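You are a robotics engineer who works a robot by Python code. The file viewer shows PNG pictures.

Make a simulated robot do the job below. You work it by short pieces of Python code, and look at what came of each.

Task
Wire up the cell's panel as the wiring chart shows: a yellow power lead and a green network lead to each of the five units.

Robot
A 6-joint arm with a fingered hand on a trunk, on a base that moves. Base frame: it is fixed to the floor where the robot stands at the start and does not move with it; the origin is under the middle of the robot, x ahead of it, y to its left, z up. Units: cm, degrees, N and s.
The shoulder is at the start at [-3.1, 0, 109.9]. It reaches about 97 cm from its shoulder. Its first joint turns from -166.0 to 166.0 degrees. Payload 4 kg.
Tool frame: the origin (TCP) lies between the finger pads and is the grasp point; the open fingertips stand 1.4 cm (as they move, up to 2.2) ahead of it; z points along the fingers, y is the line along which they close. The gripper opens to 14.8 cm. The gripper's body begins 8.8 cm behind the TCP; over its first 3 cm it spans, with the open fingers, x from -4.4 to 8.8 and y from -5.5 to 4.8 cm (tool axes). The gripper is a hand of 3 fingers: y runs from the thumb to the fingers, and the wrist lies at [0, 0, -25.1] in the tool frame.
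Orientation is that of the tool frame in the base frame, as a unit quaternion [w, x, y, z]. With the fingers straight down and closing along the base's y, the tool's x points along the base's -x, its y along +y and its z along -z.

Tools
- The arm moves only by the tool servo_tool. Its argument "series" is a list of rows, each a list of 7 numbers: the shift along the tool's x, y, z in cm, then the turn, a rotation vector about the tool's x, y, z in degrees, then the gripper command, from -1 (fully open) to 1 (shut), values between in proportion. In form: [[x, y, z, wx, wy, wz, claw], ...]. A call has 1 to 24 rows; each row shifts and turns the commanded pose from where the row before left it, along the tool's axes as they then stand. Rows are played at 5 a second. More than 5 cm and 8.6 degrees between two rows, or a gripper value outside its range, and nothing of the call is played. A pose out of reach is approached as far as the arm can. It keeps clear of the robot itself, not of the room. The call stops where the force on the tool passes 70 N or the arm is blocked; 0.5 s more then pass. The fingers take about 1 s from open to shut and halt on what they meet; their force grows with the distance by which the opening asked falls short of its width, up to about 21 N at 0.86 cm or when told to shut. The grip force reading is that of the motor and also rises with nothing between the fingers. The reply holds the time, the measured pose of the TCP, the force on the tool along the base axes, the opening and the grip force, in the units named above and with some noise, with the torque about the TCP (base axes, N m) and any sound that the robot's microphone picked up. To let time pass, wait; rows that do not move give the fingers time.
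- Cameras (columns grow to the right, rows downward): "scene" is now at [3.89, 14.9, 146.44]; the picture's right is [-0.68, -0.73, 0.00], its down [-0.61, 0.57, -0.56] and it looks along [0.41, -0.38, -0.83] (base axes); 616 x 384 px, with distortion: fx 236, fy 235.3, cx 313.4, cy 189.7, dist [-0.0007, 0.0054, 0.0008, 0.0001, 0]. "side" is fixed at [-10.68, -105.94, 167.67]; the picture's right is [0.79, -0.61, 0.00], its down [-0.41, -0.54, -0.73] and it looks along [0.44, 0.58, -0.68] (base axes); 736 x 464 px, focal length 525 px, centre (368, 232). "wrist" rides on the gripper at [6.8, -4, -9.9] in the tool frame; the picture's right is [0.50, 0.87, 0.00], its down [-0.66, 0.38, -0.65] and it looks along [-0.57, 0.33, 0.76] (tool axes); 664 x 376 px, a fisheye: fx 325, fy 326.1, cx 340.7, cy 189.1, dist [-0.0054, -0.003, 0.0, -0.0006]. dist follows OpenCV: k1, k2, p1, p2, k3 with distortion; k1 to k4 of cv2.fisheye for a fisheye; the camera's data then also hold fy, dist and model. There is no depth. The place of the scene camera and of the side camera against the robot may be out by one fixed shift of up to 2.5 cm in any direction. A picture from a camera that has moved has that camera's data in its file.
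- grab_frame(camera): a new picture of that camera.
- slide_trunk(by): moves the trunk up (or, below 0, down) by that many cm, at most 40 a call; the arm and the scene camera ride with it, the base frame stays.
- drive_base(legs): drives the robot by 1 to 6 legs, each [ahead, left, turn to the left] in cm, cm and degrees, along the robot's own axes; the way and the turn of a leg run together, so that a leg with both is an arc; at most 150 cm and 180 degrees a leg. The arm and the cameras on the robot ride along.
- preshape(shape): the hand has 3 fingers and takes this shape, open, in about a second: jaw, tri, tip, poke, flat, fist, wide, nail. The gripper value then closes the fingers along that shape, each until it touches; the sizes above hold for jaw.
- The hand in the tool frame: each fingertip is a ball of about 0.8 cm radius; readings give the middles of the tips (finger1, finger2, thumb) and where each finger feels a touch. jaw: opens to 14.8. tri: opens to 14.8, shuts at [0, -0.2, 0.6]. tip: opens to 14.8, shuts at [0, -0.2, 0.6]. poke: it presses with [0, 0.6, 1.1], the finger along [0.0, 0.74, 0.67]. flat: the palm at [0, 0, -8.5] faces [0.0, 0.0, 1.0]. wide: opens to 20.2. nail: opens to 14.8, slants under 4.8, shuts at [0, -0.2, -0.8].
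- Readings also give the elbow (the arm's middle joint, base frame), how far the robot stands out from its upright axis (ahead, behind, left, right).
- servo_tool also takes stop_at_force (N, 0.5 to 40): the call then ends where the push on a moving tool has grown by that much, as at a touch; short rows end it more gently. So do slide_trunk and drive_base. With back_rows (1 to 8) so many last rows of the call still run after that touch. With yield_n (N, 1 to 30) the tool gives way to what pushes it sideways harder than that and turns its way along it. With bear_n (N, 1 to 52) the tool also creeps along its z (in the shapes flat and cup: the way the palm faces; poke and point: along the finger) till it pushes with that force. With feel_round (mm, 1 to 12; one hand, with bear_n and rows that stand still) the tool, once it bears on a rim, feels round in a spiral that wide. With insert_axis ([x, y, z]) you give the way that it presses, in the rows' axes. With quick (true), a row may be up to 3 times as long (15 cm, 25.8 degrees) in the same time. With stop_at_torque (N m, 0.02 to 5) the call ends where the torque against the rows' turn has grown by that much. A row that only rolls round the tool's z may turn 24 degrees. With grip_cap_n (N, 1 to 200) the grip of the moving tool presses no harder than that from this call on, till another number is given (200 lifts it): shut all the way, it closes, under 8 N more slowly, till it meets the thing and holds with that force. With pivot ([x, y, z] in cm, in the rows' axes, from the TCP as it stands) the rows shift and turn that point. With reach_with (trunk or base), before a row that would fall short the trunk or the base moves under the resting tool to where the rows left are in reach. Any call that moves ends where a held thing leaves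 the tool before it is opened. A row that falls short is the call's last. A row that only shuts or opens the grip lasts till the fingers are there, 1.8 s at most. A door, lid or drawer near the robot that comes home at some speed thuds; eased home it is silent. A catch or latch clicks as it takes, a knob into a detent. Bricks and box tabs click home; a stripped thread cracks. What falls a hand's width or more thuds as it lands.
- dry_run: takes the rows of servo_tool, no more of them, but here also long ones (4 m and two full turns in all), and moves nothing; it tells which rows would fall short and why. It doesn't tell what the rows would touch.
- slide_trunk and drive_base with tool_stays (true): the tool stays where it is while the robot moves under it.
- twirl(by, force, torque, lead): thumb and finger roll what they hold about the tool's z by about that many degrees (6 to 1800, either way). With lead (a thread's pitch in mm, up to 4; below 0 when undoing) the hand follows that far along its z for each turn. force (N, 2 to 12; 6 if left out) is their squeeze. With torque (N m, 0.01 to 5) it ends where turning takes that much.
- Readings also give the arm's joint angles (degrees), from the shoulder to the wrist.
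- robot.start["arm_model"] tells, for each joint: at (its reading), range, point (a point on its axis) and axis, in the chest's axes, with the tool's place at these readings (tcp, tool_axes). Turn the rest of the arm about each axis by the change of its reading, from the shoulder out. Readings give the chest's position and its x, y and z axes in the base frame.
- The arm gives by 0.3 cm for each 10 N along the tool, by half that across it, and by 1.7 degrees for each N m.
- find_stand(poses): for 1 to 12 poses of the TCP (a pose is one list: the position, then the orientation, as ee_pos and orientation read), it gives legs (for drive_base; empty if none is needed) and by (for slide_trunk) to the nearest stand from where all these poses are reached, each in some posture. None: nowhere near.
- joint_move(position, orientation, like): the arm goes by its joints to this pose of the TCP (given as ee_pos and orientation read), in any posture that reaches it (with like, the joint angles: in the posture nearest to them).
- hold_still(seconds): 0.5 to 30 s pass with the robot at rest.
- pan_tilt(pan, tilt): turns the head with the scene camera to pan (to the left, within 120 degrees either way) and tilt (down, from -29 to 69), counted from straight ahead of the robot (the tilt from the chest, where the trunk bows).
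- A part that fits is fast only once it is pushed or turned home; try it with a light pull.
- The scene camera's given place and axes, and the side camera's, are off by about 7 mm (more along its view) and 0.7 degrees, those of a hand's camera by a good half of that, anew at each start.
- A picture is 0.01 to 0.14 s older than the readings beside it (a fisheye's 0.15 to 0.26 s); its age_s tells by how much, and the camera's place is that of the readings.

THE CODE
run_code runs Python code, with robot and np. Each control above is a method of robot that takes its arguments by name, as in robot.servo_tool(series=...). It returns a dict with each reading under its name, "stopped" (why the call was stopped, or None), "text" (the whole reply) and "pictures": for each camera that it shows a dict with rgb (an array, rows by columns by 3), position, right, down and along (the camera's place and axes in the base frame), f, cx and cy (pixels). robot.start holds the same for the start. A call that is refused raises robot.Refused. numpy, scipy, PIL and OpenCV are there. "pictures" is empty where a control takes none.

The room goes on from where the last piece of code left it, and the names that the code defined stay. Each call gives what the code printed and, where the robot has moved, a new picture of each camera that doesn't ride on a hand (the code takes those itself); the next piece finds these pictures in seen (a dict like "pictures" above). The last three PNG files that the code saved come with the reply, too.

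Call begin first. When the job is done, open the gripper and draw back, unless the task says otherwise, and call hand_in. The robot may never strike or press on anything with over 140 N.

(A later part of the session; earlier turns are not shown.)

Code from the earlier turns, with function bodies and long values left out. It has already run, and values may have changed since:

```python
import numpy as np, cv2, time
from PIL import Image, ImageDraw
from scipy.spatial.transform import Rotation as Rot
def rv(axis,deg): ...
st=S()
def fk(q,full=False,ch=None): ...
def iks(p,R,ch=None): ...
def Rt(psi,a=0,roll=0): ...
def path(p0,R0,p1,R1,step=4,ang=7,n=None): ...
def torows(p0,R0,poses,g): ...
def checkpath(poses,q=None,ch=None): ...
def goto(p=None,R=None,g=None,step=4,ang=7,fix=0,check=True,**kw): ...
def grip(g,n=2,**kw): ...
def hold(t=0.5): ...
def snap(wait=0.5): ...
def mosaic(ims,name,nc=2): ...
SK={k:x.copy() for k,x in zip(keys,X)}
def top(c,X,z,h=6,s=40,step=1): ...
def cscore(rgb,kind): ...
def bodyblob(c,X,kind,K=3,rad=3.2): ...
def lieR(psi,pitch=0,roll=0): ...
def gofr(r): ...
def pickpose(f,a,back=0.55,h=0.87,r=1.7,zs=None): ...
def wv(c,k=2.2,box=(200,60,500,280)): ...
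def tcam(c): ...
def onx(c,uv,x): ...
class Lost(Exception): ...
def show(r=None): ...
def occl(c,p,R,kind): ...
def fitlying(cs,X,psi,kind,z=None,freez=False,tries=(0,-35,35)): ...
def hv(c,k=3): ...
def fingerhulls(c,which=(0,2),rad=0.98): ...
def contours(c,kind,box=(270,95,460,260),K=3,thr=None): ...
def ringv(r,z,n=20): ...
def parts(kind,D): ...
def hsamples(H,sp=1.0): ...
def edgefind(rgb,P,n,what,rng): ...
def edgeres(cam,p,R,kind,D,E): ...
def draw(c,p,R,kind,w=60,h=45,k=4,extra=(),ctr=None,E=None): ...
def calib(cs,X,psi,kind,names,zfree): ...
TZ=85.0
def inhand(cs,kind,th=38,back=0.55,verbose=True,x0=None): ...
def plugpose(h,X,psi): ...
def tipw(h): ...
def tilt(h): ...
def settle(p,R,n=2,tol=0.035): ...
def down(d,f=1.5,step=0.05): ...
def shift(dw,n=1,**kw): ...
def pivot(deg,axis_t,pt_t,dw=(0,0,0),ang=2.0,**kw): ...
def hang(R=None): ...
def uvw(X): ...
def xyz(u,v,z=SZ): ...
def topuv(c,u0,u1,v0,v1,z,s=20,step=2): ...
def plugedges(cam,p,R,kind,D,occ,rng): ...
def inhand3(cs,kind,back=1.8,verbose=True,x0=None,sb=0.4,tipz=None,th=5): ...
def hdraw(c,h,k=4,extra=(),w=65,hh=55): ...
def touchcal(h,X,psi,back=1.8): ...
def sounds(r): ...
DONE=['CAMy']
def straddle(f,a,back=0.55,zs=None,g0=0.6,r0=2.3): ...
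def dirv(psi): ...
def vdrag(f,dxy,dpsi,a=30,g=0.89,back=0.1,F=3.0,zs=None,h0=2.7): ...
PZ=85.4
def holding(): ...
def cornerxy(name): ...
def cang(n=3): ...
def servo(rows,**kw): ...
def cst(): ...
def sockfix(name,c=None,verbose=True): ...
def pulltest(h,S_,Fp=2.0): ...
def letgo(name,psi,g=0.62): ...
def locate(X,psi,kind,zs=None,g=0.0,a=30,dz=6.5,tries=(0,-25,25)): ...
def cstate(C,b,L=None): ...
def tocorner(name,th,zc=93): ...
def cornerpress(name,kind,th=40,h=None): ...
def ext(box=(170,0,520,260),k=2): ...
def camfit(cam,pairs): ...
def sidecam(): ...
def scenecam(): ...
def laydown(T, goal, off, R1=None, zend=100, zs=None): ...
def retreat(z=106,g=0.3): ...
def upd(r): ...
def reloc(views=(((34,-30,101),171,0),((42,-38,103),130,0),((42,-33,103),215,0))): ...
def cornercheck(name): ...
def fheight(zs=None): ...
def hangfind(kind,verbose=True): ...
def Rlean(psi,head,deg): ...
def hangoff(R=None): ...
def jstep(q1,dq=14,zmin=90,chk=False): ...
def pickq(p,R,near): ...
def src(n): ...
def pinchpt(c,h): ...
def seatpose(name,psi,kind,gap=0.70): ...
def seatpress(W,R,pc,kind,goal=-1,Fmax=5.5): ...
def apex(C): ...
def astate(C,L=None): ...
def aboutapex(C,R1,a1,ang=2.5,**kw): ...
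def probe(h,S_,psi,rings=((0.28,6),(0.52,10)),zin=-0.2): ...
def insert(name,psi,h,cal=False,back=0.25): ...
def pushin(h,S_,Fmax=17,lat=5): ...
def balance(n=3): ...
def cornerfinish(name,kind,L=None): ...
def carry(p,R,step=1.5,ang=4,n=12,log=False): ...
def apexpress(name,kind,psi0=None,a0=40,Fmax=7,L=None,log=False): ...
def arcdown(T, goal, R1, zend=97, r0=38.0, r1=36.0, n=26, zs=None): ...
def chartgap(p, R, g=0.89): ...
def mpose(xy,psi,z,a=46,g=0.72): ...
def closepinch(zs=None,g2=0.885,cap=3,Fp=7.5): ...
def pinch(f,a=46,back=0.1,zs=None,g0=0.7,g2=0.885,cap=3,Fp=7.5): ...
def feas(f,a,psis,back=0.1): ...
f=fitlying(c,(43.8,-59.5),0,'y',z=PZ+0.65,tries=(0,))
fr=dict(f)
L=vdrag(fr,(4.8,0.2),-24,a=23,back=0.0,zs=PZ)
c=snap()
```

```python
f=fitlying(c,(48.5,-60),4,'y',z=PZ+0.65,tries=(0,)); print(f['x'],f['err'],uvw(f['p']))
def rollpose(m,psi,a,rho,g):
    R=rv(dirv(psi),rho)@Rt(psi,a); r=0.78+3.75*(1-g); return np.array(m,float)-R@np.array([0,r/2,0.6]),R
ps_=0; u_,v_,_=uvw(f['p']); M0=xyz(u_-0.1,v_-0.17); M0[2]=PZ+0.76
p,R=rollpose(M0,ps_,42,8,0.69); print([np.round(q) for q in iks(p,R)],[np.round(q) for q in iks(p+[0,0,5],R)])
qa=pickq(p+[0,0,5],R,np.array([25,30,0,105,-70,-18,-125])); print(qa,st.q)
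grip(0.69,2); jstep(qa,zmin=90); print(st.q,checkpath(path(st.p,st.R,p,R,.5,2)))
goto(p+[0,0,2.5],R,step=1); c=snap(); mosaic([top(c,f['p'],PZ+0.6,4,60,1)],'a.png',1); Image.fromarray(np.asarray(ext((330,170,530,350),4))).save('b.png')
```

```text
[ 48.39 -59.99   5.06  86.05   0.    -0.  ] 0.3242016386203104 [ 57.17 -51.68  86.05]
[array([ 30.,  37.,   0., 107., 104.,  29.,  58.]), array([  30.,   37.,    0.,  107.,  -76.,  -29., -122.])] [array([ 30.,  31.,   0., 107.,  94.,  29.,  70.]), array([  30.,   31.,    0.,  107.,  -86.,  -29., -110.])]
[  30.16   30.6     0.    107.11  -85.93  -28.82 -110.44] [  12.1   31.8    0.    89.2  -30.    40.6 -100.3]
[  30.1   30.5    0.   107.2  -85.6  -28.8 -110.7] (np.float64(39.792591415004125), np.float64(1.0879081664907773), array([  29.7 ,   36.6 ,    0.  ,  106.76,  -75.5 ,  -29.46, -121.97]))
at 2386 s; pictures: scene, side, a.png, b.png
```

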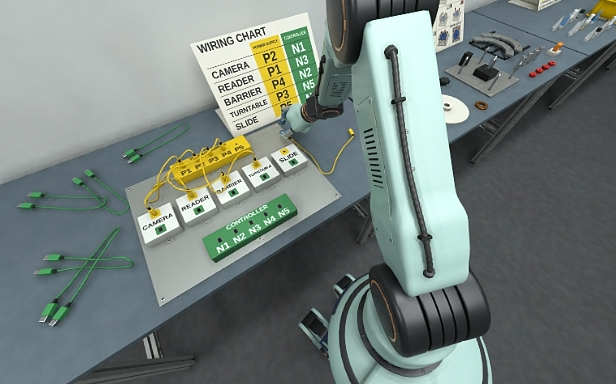

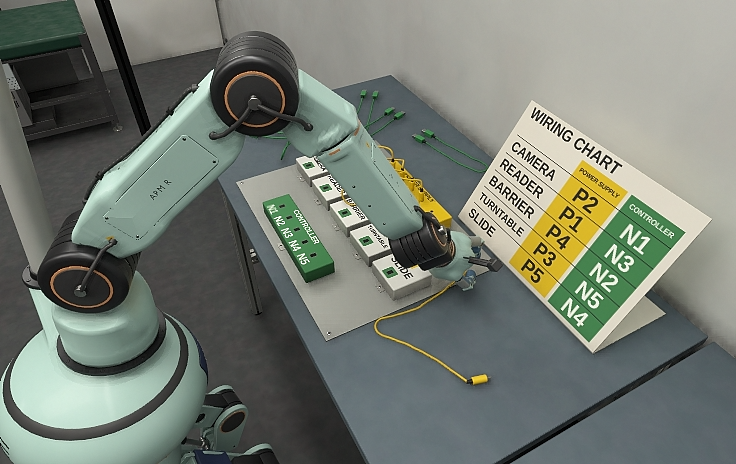

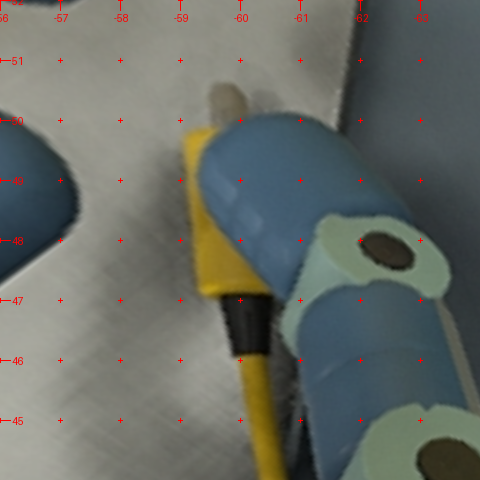

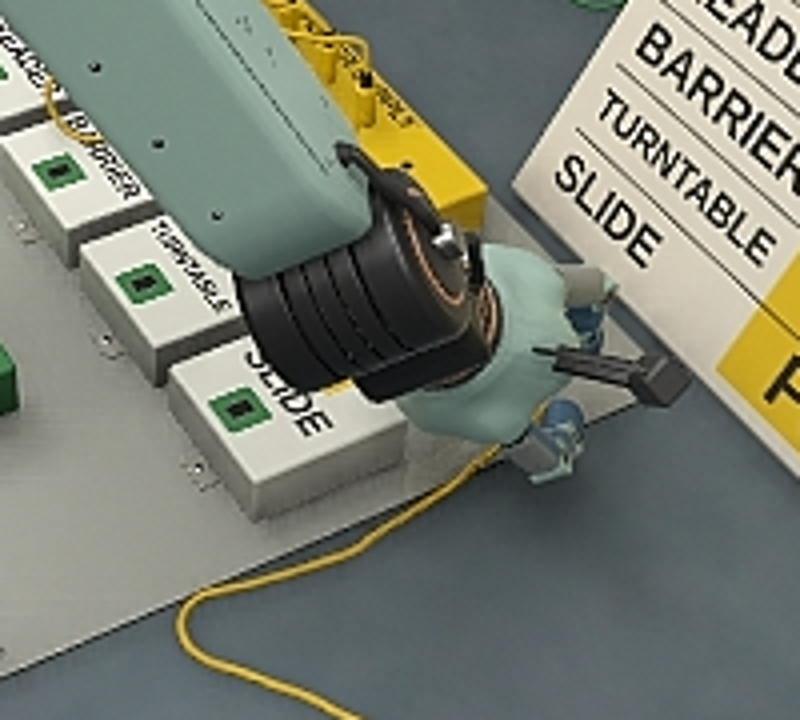

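```python
goto(p+[0,0,0.6],R,step=0.8); settle(p+[0,0,0.6],R,1,0.06); down(0.8,2,0.07); hold(); print('h',fheight(PZ),st.r.get('touch'),st.r['mean force']); L=[hv(snap(),2)]
shift(dirv(-99)*0.36+[0,0,0.05],4); hold()
for k in range(6):
    if st.r['mean force'][2]>2.5: break
    shift([0,0,-0.08]); hold()
print('h',fheight(PZ),st.r.get('touch'),st.r['mean force']); L.append(hv(snap(),2))
v=st.R.T@np.array([0,0,-0.04]); g=st.g
servo([[float(x) for x in v]+[0,0,0,g+(0.885-g)*(i+1)/3] for i in range(3)],grip_cap_n=3); hold(); print('closed',fheight(PZ)); show()
shift([0,0,0.7],4); c=snap(); h=inhand(c,'y',46,back=0.1); L.append(hdraw(c,h,2,[],85,75))
off_=-(h['R'].T@((c['tips'][0]+c['tips'][1])/2-h['p']))[1]
if off_<0.24:
    grip(0.95,2,grip_cap_n=7); c=snap(); show(); h=inhand(c,'y',46,back=0.1); L.append(hdraw(c,h,2,[],85,75))
mosaic(L,'a.png',4)
```

```text
h 0.7220263227907537 [[1.88, 1.55, 1.1], None, None] [0.0, -0.17, 1.68]
h 0.6694576444935194 [[2.01, 1.51, 1.16], [-1.17, 1.12, 1.31], None] [0.09, -0.19, 2.75]
closed 0.7459339865716714
p [ 48.46 -60.6   86.92] F [-0.14, 0.13, 0.54] w 2.12 gf 3.7 tips [[1.33, 0.66, 0.39], [-1.4, 0.86, 0.37], [-0.07, -1.61, 0.49]] {'touch': [[0.59, 0.81, 0.46], [-0.81, 0.9, 0.63], None]} 
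inhand tip [-0.25 -1.04  2.09] ang [49.6 -4.7  0. ] fing [ 0.01 -0.14 -0.25] n [89, 41, 10] err 0.22
p [ 48.56 -60.68  87.67] F [0.08, -0.25, 0.1] w 1.72 gf 7.1 tips [[1.07, 0.53, 0.43], [-1.27, 0.59, 0.43], [0.03, -1.05, 0.32]] {'touch': [[0.58, 0.53, 0.5], [-0.75, 0.58, 0.43], [-0.05, -0.72, 0.85]]} 
inhand tip [-0.27 -1.13  2.26] ang [46.6 -3.8  0. ] fing [ 0.   -0.16 -0.25] n [53, 37, 8] err 0.17
at 2413 s; pictures: scene, side, a.png
```

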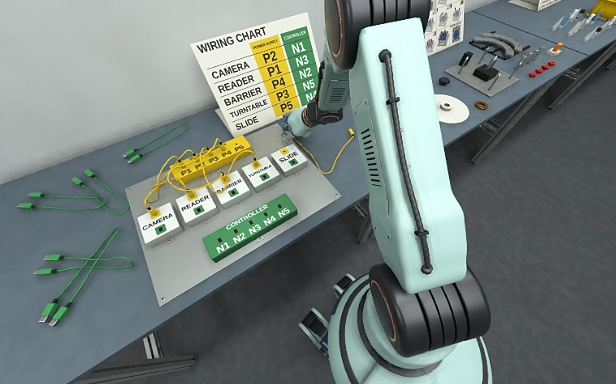

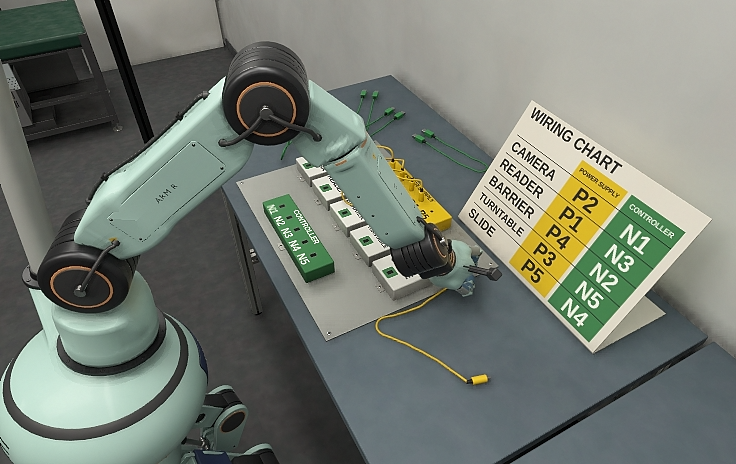

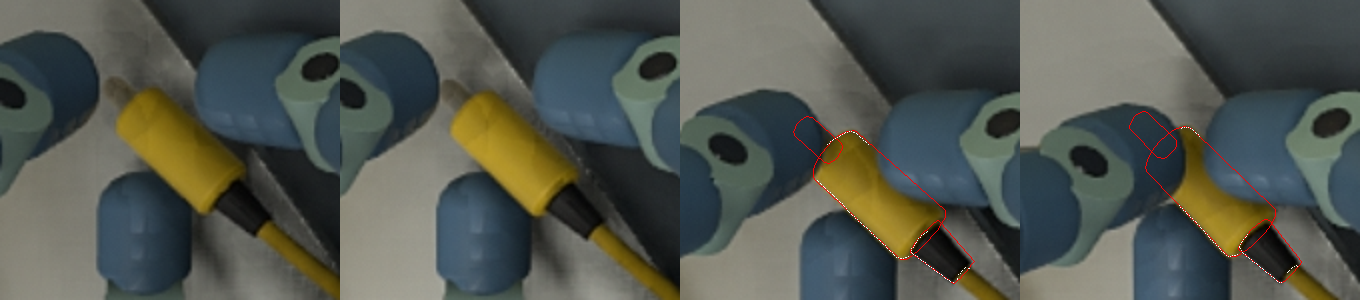

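```python
st.th=46; carry(st.p+[-1,0,7],Rt(-6,42),0.7,2,5,'y'); print(st.q)
qb=pickq((44,-59.5,95),Rt(-48,42),np.array([10,22,0,112,-85,22,-65])); print(qb)
print([np.round(fk(st.q+(qb-st.q)*s_)[0],1) for s_ in(.25,.5,.75)])
jstep(qb,dq=8,zmin=92,chk=True); c=snap(); show(); h=inhand(c,'y',st.th,back=0.2); L=[hdraw(c,h,2,[],85,75)]; mosaic(L,'a.png',1)
Image.fromarray(np.asarray(ext((300,150,560,400),3))).save('b.png')
```

```text
at [ 48.  -60.8  90.7] th 51 yaw -2 off 0.12 back 0.21 w 1.77 gf 7.5
 at [ 47.6 -60.6  93.9] th 51 yaw -2 off 0.13 back 0.21 w 1.77 gf 7.1
 at [ 47.4 -60.6  94.6] th 48 yaw -3 off 0.27 back 0.24 w 1.76 gf 7.3
[  26.5   24.5    0.   112.8  -70.6  -17.2 -123. ]
[ 11.32  21.36   0.   116.62 -94.85  22.12 -54.69]
[array([ 45.9, -59.7,  93.1]), array([ 44.7, -59.4,  92.7]), array([ 44. , -59.4,  93.3])]
p [ 43.99 -59.52  94.99] F [0.28, -0.02, -0.04] w 1.69 gf 6.9 tips [[1.08, 0.47, 0.44], [-1.27, 0.59, 0.43], [0.02, -0.99, 0.32]] {'touch': [[0.63, 0.6, 0.53], [-0.76, 0.59, 0.47], [-0.07, -0.48, 0.8]]} 
inhand tip [-0.26 -1.13  2.32] ang [49.  -3.7  0. ] fing [ 0.   -0.34 -0.25] n [52, 34, 10] err 0.16
at 2426 s; pictures: scene, side, a.png, b.png
```

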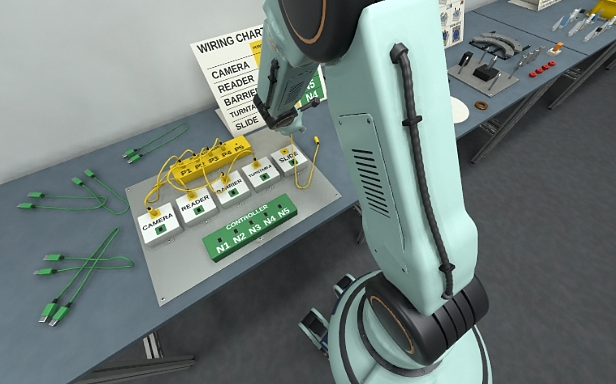

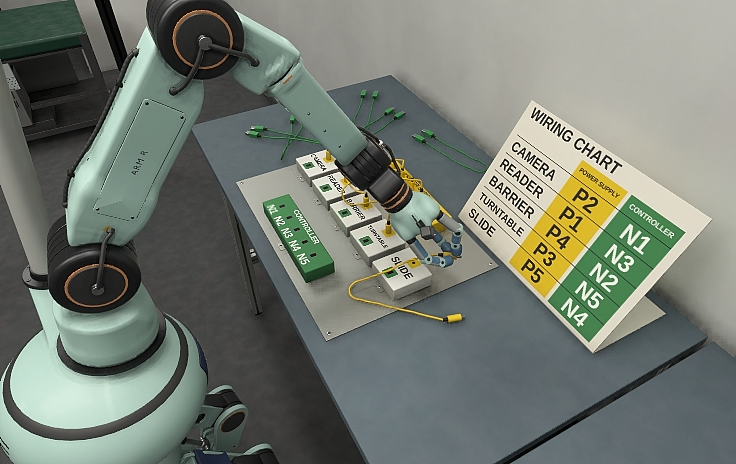

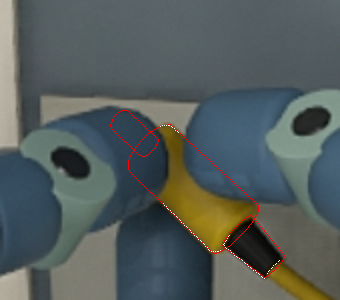

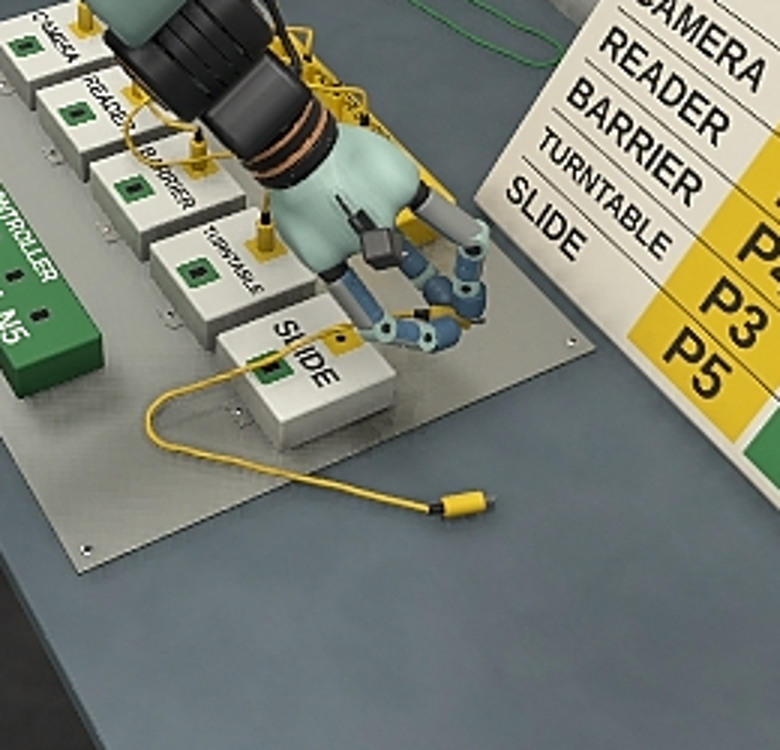

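```python
s=open('lib41.py').read().replace("L=None,log=False):\n    C,psi","L=None,log=False,ease=None):\n    C,psi").replace("            if not holding(): raise Lost('lost at apex')","            if ease and i==0: grip(st.g,2,grip_cap_n=ease); c,F=astate(C,L)\n            if not holding(): raise Lost('lost at apex')")
open('lib46.py','w').write(s); exec(s)
try: h=apexpress('SLI_BR','y',-50,a0=43,L=L,ease=3)
finally: Image.fromarray(np.asarray(ext((300,130,600,400),3))).save('b.png')
```

```text
apex [0.02 1.53 0.75] Ftool [-0.16 -0.29  0.18] [True, True, True] 1.75 tips [1.1  0.51 0.41] [ 0.02 -0.99  0.32]
(false loss in row 2)
apex [0.02 1.53 0.75] Ftool [-0.09  0.26  0.06] [True, True, False] 1.95 tips [1.2  0.59 0.42] [ 0.04 -1.36  0.44]
apex [-0.    1.14  0.57] Ftool [ 0.5  -1.3  -0.53] [True, True, False] 1.89 tips [1.16 0.45 0.51] [ 0.04 -1.36  0.44]
apex [-0.07  1.    0.4 ] Ftool [-0.32 -0.7  -0.45] [True, True, True] 1.91 tips [1.24 0.54 0.6 ] [ 0.07 -1.58  0.38]
apex [-0.    0.78  0.36] Ftool [-0.27 -1.05 -0.47] [True, True, True] 1.45 tips [1.12 0.44 0.49] [-0.02 -1.43  0.48]
apex [0.05 0.49 0.23] Ftool [-0.15 -2.74 -0.06] [True, True, True] 1.56 tips [1.12 0.44 0.49] [-0.06 -1.51  0.49]
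out 0.02 side 0.17 z 3.12 Fb 2.9 Fz -0.1 [True, True, True] 1.55
out 0.16 side 0.20 z 2.48 Fb 0.6 Fz -0.2 [True, True, True] 1.41
balance (array([-0.17, -0.15]), array([1.2 , 1.49, 1.35]))
p [ 42.89 -59.13  94.35] F [0.02, -0.22, -0.56] w 1.31 gf 21.2 tips [[1.0, 0.44, 0.43], [-1.08, 0.47, 0.38], [-0.01, -1.13, 0.39]] {'touch': [[0.51, 0.32, 0.42], [-0.73, 0.28, 0.52], [-0.03, -0.54, 0.39]]} 
balance (array([-0.06, -0.15]), array([1.09, 1.18, 1.13]))
inhand3 tip [ 0.36 -0.74  2.86] ang [17.6  8.7 -0. ] fing [-0.01 -0.12 -0.33] n [12, 45, 15] err 0.26
at 2451 s; pictures: scene, side, a.png, b.png
```

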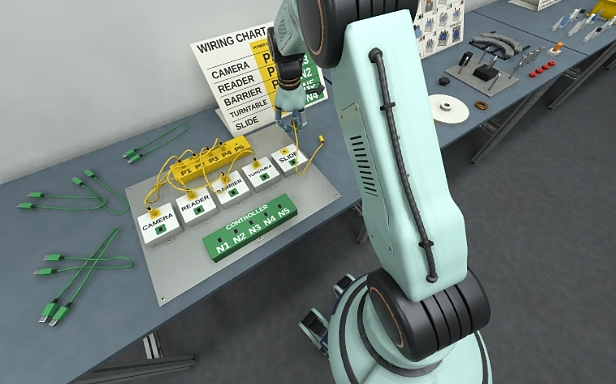

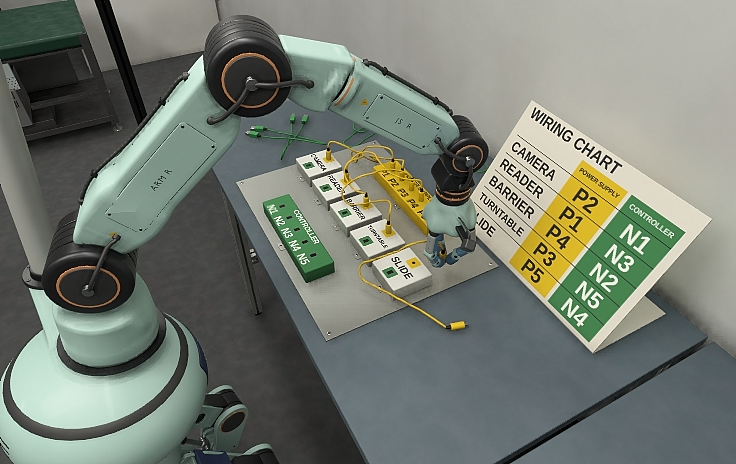

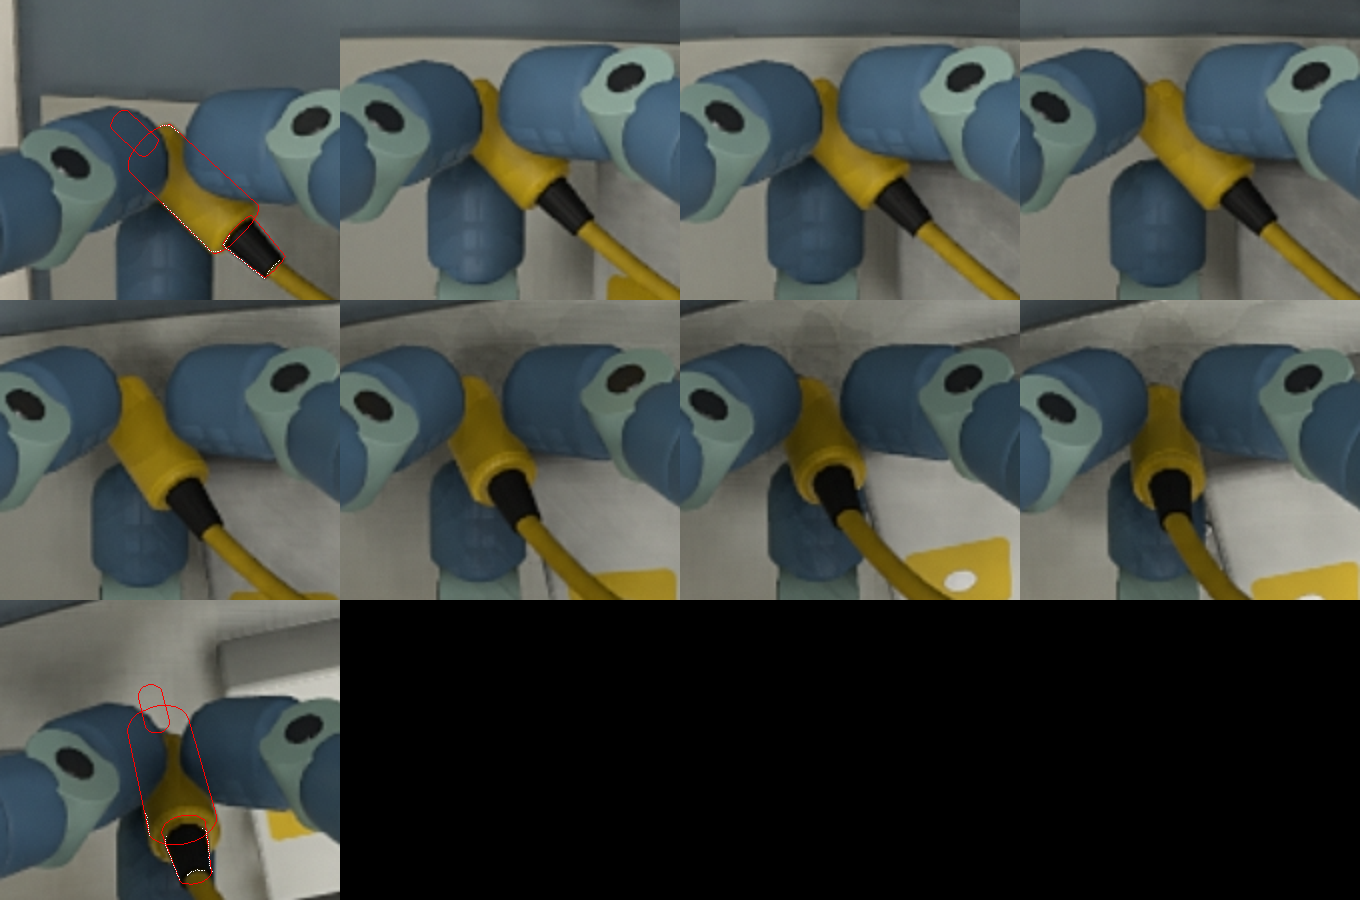

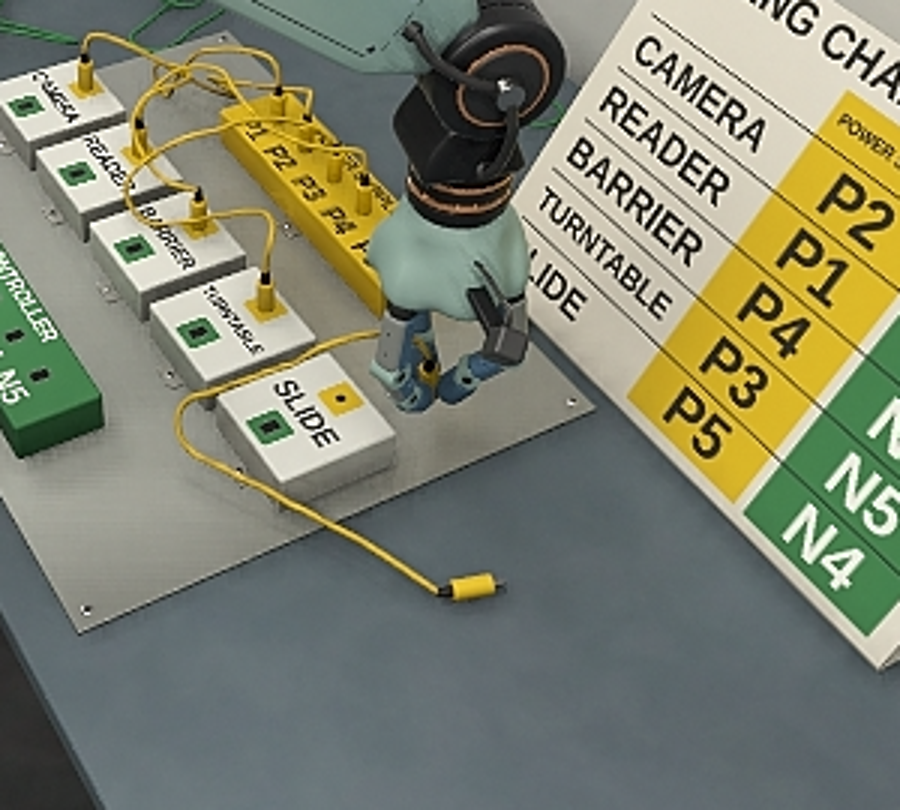

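```python
lib=r'''
def fit3(c,kind,back=0.2,verbose=True):
    best=None
    for dz in (0,-0.3,-0.6,0.3):
        for dx in (0,1):
            hh=inhand3(c,kind,back=back,th=0,x0=np.r_[-0.15*dx,0.15*dx,dz,0,0,0.],verbose=False); t=np.hypot(hh['x'][3],hh['x'][4])
            sc_=hh['n']*np.exp(-(hh['err']/0.9)**2)-(t/2.5)**2*0.5
            if best is None or sc_>best[0]: best=(sc_,hh)
    hh=best[1]
    if verbose: print('fit3 tip',hh['tip'],'ang',np.round(hh['x'][3:6],1),'n',[len(e) for e in hh['E'].values()],'err %.2f'%hh['err'])
    return hh
'''
open('lib47.py','w').write(lib); exec(lib)
s=open('lib40.py').read(); s=s[s.index('def cornerfinish'):].replace("h=inhand3(c,kind,back=0.3,th=0,x0=np.zeros(6))","h=fit3(c,kind)"); open('lib48.py','w').write(s); exec(s)
c=snap(); h=fit3(c,'y'); mosaic([hdraw(c,h,5,[],50,60)],'a.png',1)
```

```text
fit3 tip [-0.39 -0.04  2.71] ang [ 6.6 -4.   0. ] n [37, 76, 17] err 0.55
at 2452 s; pictures: scene, side, a.png
```

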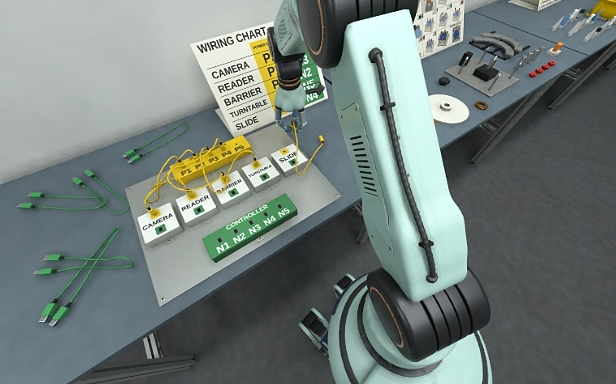

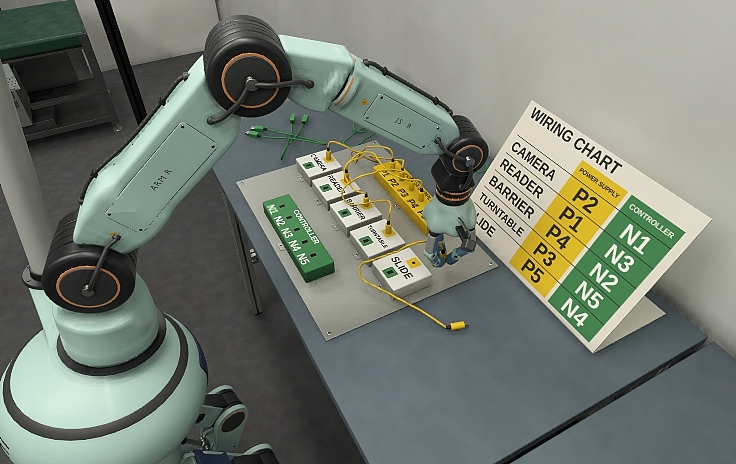

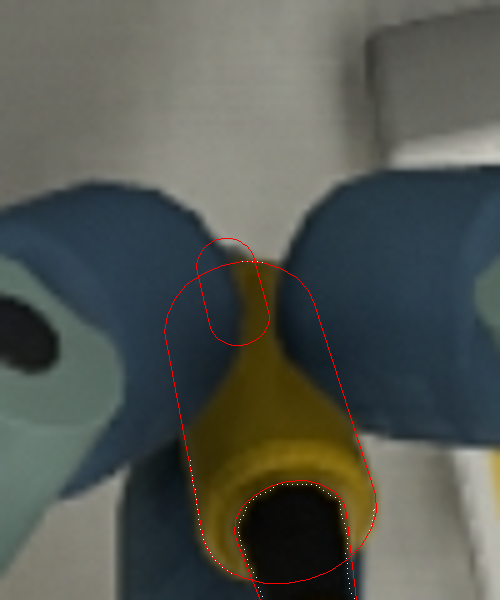

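```python
carry((45,-55,101),Rt(-45,0),0.8,3); I=[ext((320,130,560,370),2)]
carry((51,-48,100),Rt(-30,0),0.7,3); I.append(ext((320,130,560,370),2))
carry((54,-44.5,97),Rt(-21,0),0.7,3); I.append(ext((320,130,560,370),2)); mosaic(I,'b.png',3)
c=snap(); show(); h=inhand3(c,'y',back=0.2,th=0,x0=h['x']); print(st.q,chartgap(st.p,st.R,1)); Image.fromarray(c['rgb']).resize((1328,752)).save('a.png')
for ps_ in(-18,-21,-24): p,R=plugpose(h,SK['P5'],ps_); print(ps_,checkpath(path(st.p,st.R,p,R,1,3)))
```

```text
p [ 54.06 -44.47  97.13] F [-0.25, 0.21, -0.09] w 1.31 gf 20.8 tips [[1.0, 0.44, 0.43], [-1.1, 0.57, 0.43], [-0.01, -0.96, 0.39]] {'touch': [[0.49, 0.3, 0.41], [-0.78, 0.37, 0.42], [0.04, -0.44, 0.44]]} 
inhand3 tip [-0.36 -0.09  2.73] ang [ 7.8 -3.2 -0. ] fing [ 0.19 -0.21 -0.08] n [29, 70, 13] err 0.55
[   5.5   41.6    0.    60.3    1.3   69.4 -165.3] 8.978964141544193
-18 (np.float64(5.702890166932633), np.float64(3.2372017843169587), array([   4.23,   54.49,    0.  ,   44.68,   -0.49,   80.47, -166.3 ]))
-21 (np.float64(7.027577188372788), np.float64(3.258539697242128), array([   4.4 ,   54.52,    0.  ,   44.63,   -0.04,   80.54, -163.58]))
-24 (np.float64(7.491969948716303), np.float64(3.259051200505681), array([   4.57,   54.51,    0.  ,   44.64,    0.41,   80.57, -160.86]))
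at 2460 s; pictures: scene, side, b.png, a.png
```

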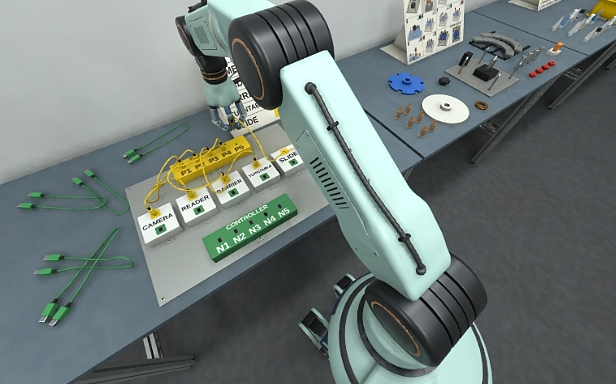

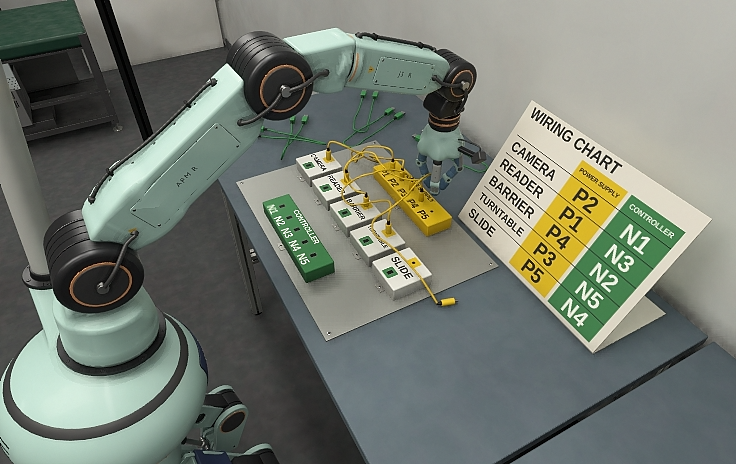

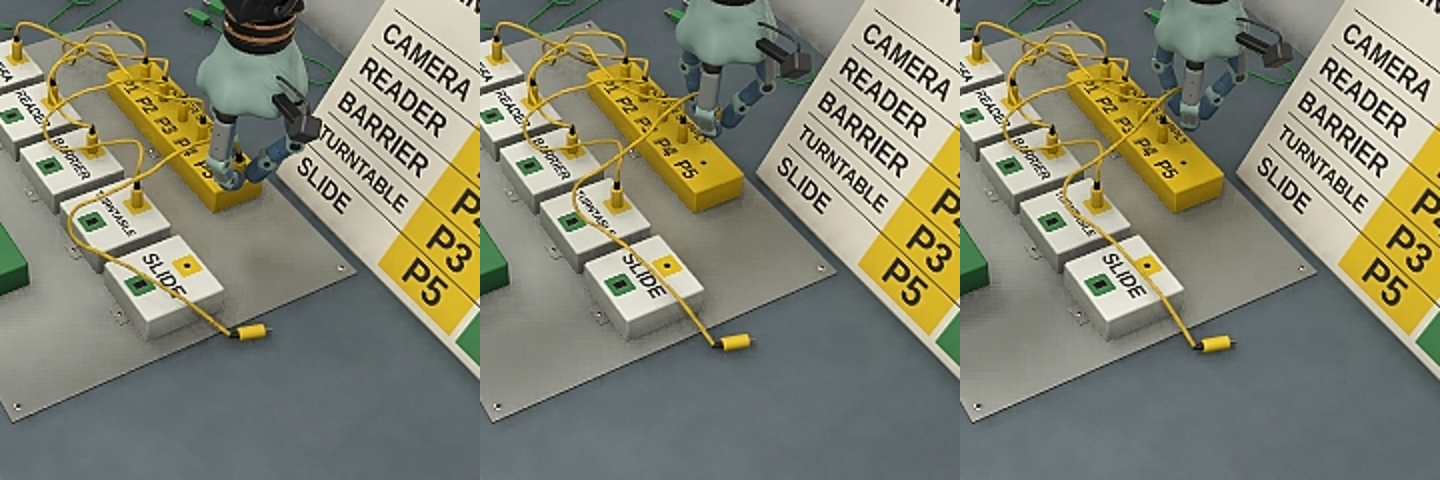

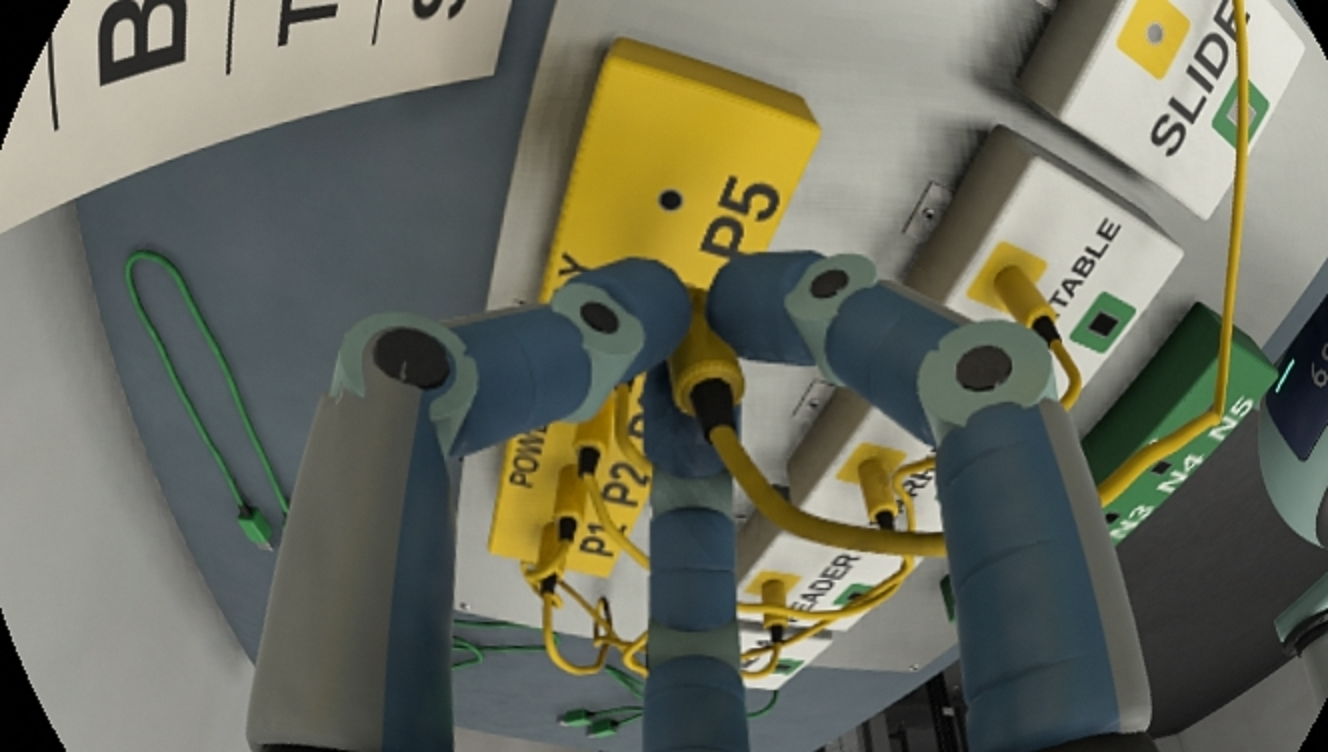

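```python
if insert('P5',-19,h): retreat(z=108)
Image.fromarray(np.asarray(ext((320,110,560,370),3))).save('b.png')
```

```text
socket seen off by [-0.1   0.09  0.  ]
first contact [ 0.09 -0.07 -0.22] [0.4, 1.7, 0.39]
heard snap
[(-0.22, 0.9), (-0.34, 1.7), (-0.46, 2.7), (-0.57, 4.3), (-0.58, 4.1), (-0.64, 5.1), (-0.7, 7.1), (-0.75, 7.2), (-0.76, 7.8), (-0.76, 9.3), (-0.88, 11.4), (-0.88, 11.2), (-1.0, 13.0), (-1.24, 9.4), (-1.24, 10.0), (-1.3, 12.4)] F [-0.99, 0.35, 12.38] ['snap']
pull [-0.91, 0.13, -2.96] rise 0.19
Traceback (most recent call last):
  File "code172", line 1, in <module>
    if insert('P5',-19,h): retreat(z=108)
                           ~~~~~~~^^^^^^^
Exception: path infeasible m=-999.0 jump=999.0 q=[   4.23   54.35    0.     17.6    -0.73  107.22 -165.59]
at 2498 s; pictures: scene, side, a.png
```

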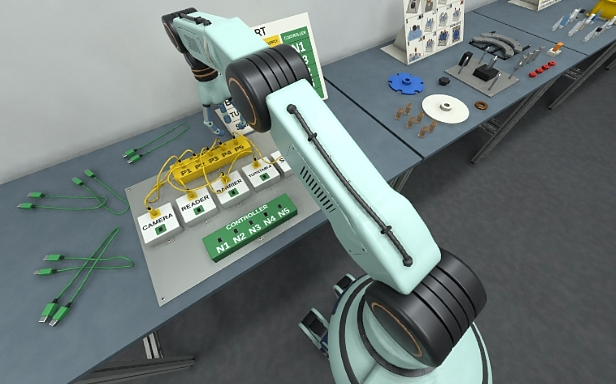

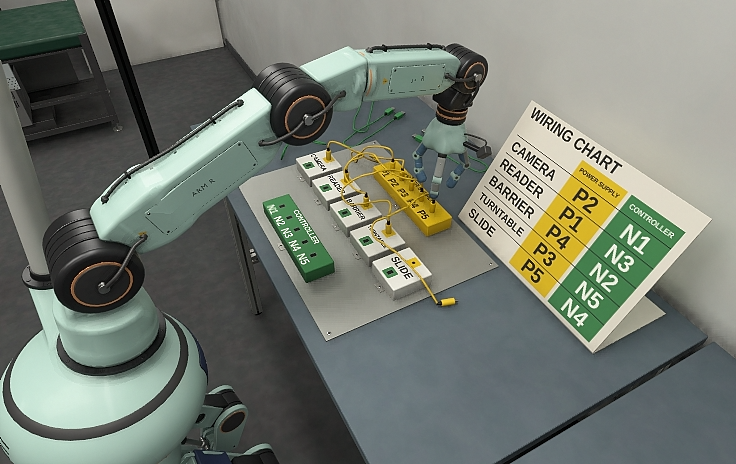

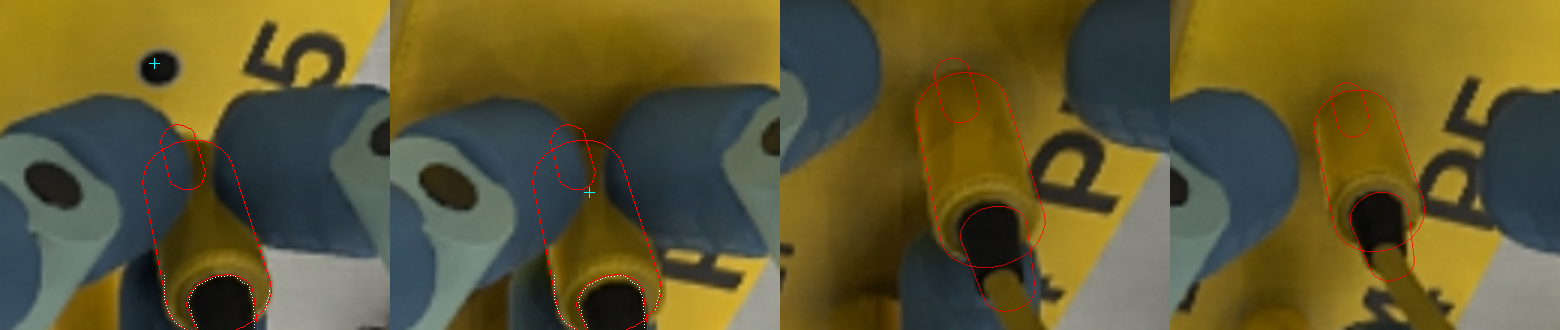

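```python
print(DONE); goto((54,-43.8,105),Rt(-22,3),step=1.5); goto((47,-60,104),Rt(-50,15)); goto((41,-64,97),Rt(-60,22),g=-0.4); c=snap()
f=fitlying(c,(40,-63.5),-35,'y'); print(f['x'],f['err'],f['e90'])
mosaic([top(c,(41,-62),TZ+0.6,9,45,1)],'a.png',1); Image.fromarray(np.asarray(ext((320,130,560,370),3))).save('b.png')
```

```text
['CAMy', 'P2', 'REAy', 'P1', 'P4', 'BARy', 'P3', 'TURy', 'P5']
[ 41.46 -63.07 -25.55  85.65   0.    -0.  ] 0.14986236935477293 0.3874602759981592
at 2502 s; pictures: scene, side, a.png, b.png
```

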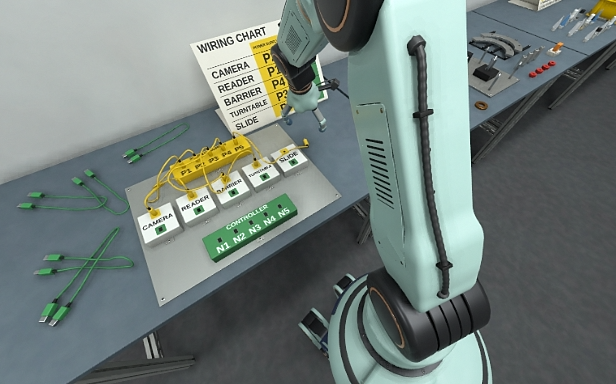

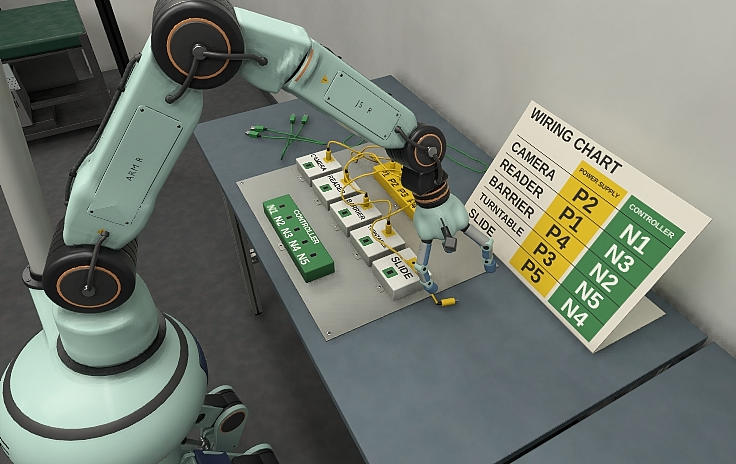

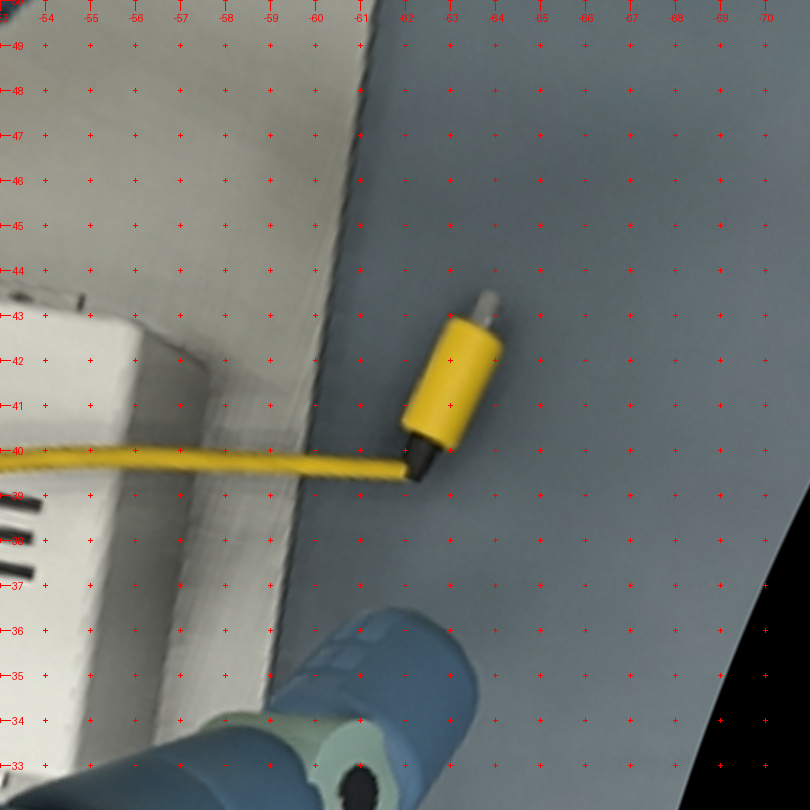

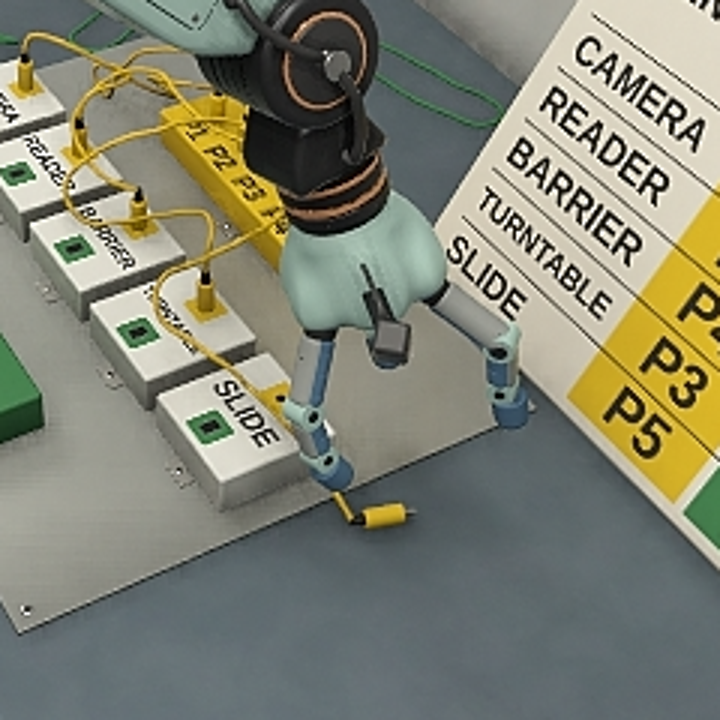

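```python
lib=r'''
def vhold(f,a=24,g=0.89,back=0.1,F=3.0,zs=None,h0=2.7):
    psi=f['psi']; R=Rt(psi,a); grip(g,3); hold(); mt=(np.array(st.r['fingertips'][0])+st.r['fingertips'][1])/2
    m=f['p']-back*dirv(psi); m[2]=(zs or TZ)+h0
    goto(m-R@mt+[0,0,1.5],R); goto(m-R@mt,R); settle(m-R@mt,R,1,0.05); down(1.6,2.0,0.07); hold()
    for _ in range(5):
        if st.r['mean force'][2]>F-0.5: break
        shift([0,0,-0.08]); hold()
    print('finger height %.2f'%fheight(zs),st.r['mean force'],st.r.get('touch'))
def vmove(xy,psi,a,dz=0):
    mt=(np.array(st.r['fingertips'][0])+st.r['fingertips'][1])/2; m0=st.p+st.R@mt; v=np.r_[np.array(xy[:2])-m0[:2],dz]; R0=st.R.copy(); w=Rot.from_matrix(R0.T@Rt(psi,a)).as_rotvec()
    n=int(max(np.linalg.norm(v)/0.4,np.degrees(np.linalg.norm(w))/3))+1; ps=[]
    for k in range(1,n+1):
        Rk=R0@Rot.from_rotvec(w*k/n).as_matrix(); ps.append((m0+v*k/n-Rk@mt,Rk))
    m_,j,q=checkpath(ps)
    if m_<0 or j>45: raise Exception('drag infeasible')
    servo(torows(st.p,st.R,ps,st.g),stop_at_force=8); hold(); print('height %.2f'%fheight(),st.r['mean force'])
def vopen(g=0.76,zs=None):
    dz=fheight(zs)-0.95; v=st.R.T@np.array([0,0,-dz/4]); g0=st.g
    servo([[float(x) for x in v]+[0,0,0,g0+(g-g0)*min(1,(i+1)/3)] for i in range(4)]); hold(); print('height %.2f'%fheight(zs),st.r['mean force'])
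'''
open('lib49.py','w').write(lib); exec(lib)
f2=dict(f); f2['psi']=-38; goto((41.5,-63,93),Rt(-38,24),g=0.89); vhold(f2); L=[hv(snap(),2)]
vmove((44.2,-67.3),-62,34); L.append(hv(snap(),2)); vmove((44.6,-67.8),-62,48); L.append(hv(snap(),2))
vopen(); c=snap(); h=inhand(c,'y',42,back=0.0); L.append(hdraw(c,h,2,[],85,75)); mosaic(L,'a.png',4); Image.fromarray(np.asarray(ext((340,150,540,350),4))).save('b.png')
```

```text
finger height 1.44 [-0.04, -0.96, 3.1] [[0.55, 0.92, 0.96], [-0.58, 0.71, 1.04], None]
height 1.39 [0.13, 0.42, 1.76]
height 1.38 [-0.77, 0.8, 2.05]
height 0.93 [-0.5, 0.62, 4.73]
inhand tip [-0.05 -0.67  2.5 ] ang [45.2 -0.3  0. ] fing [ 0.   -0.32 -0.09] n [98, 50, 5] err 0.15
at 2523 s; pictures: scene, side, a.png, b.png
```

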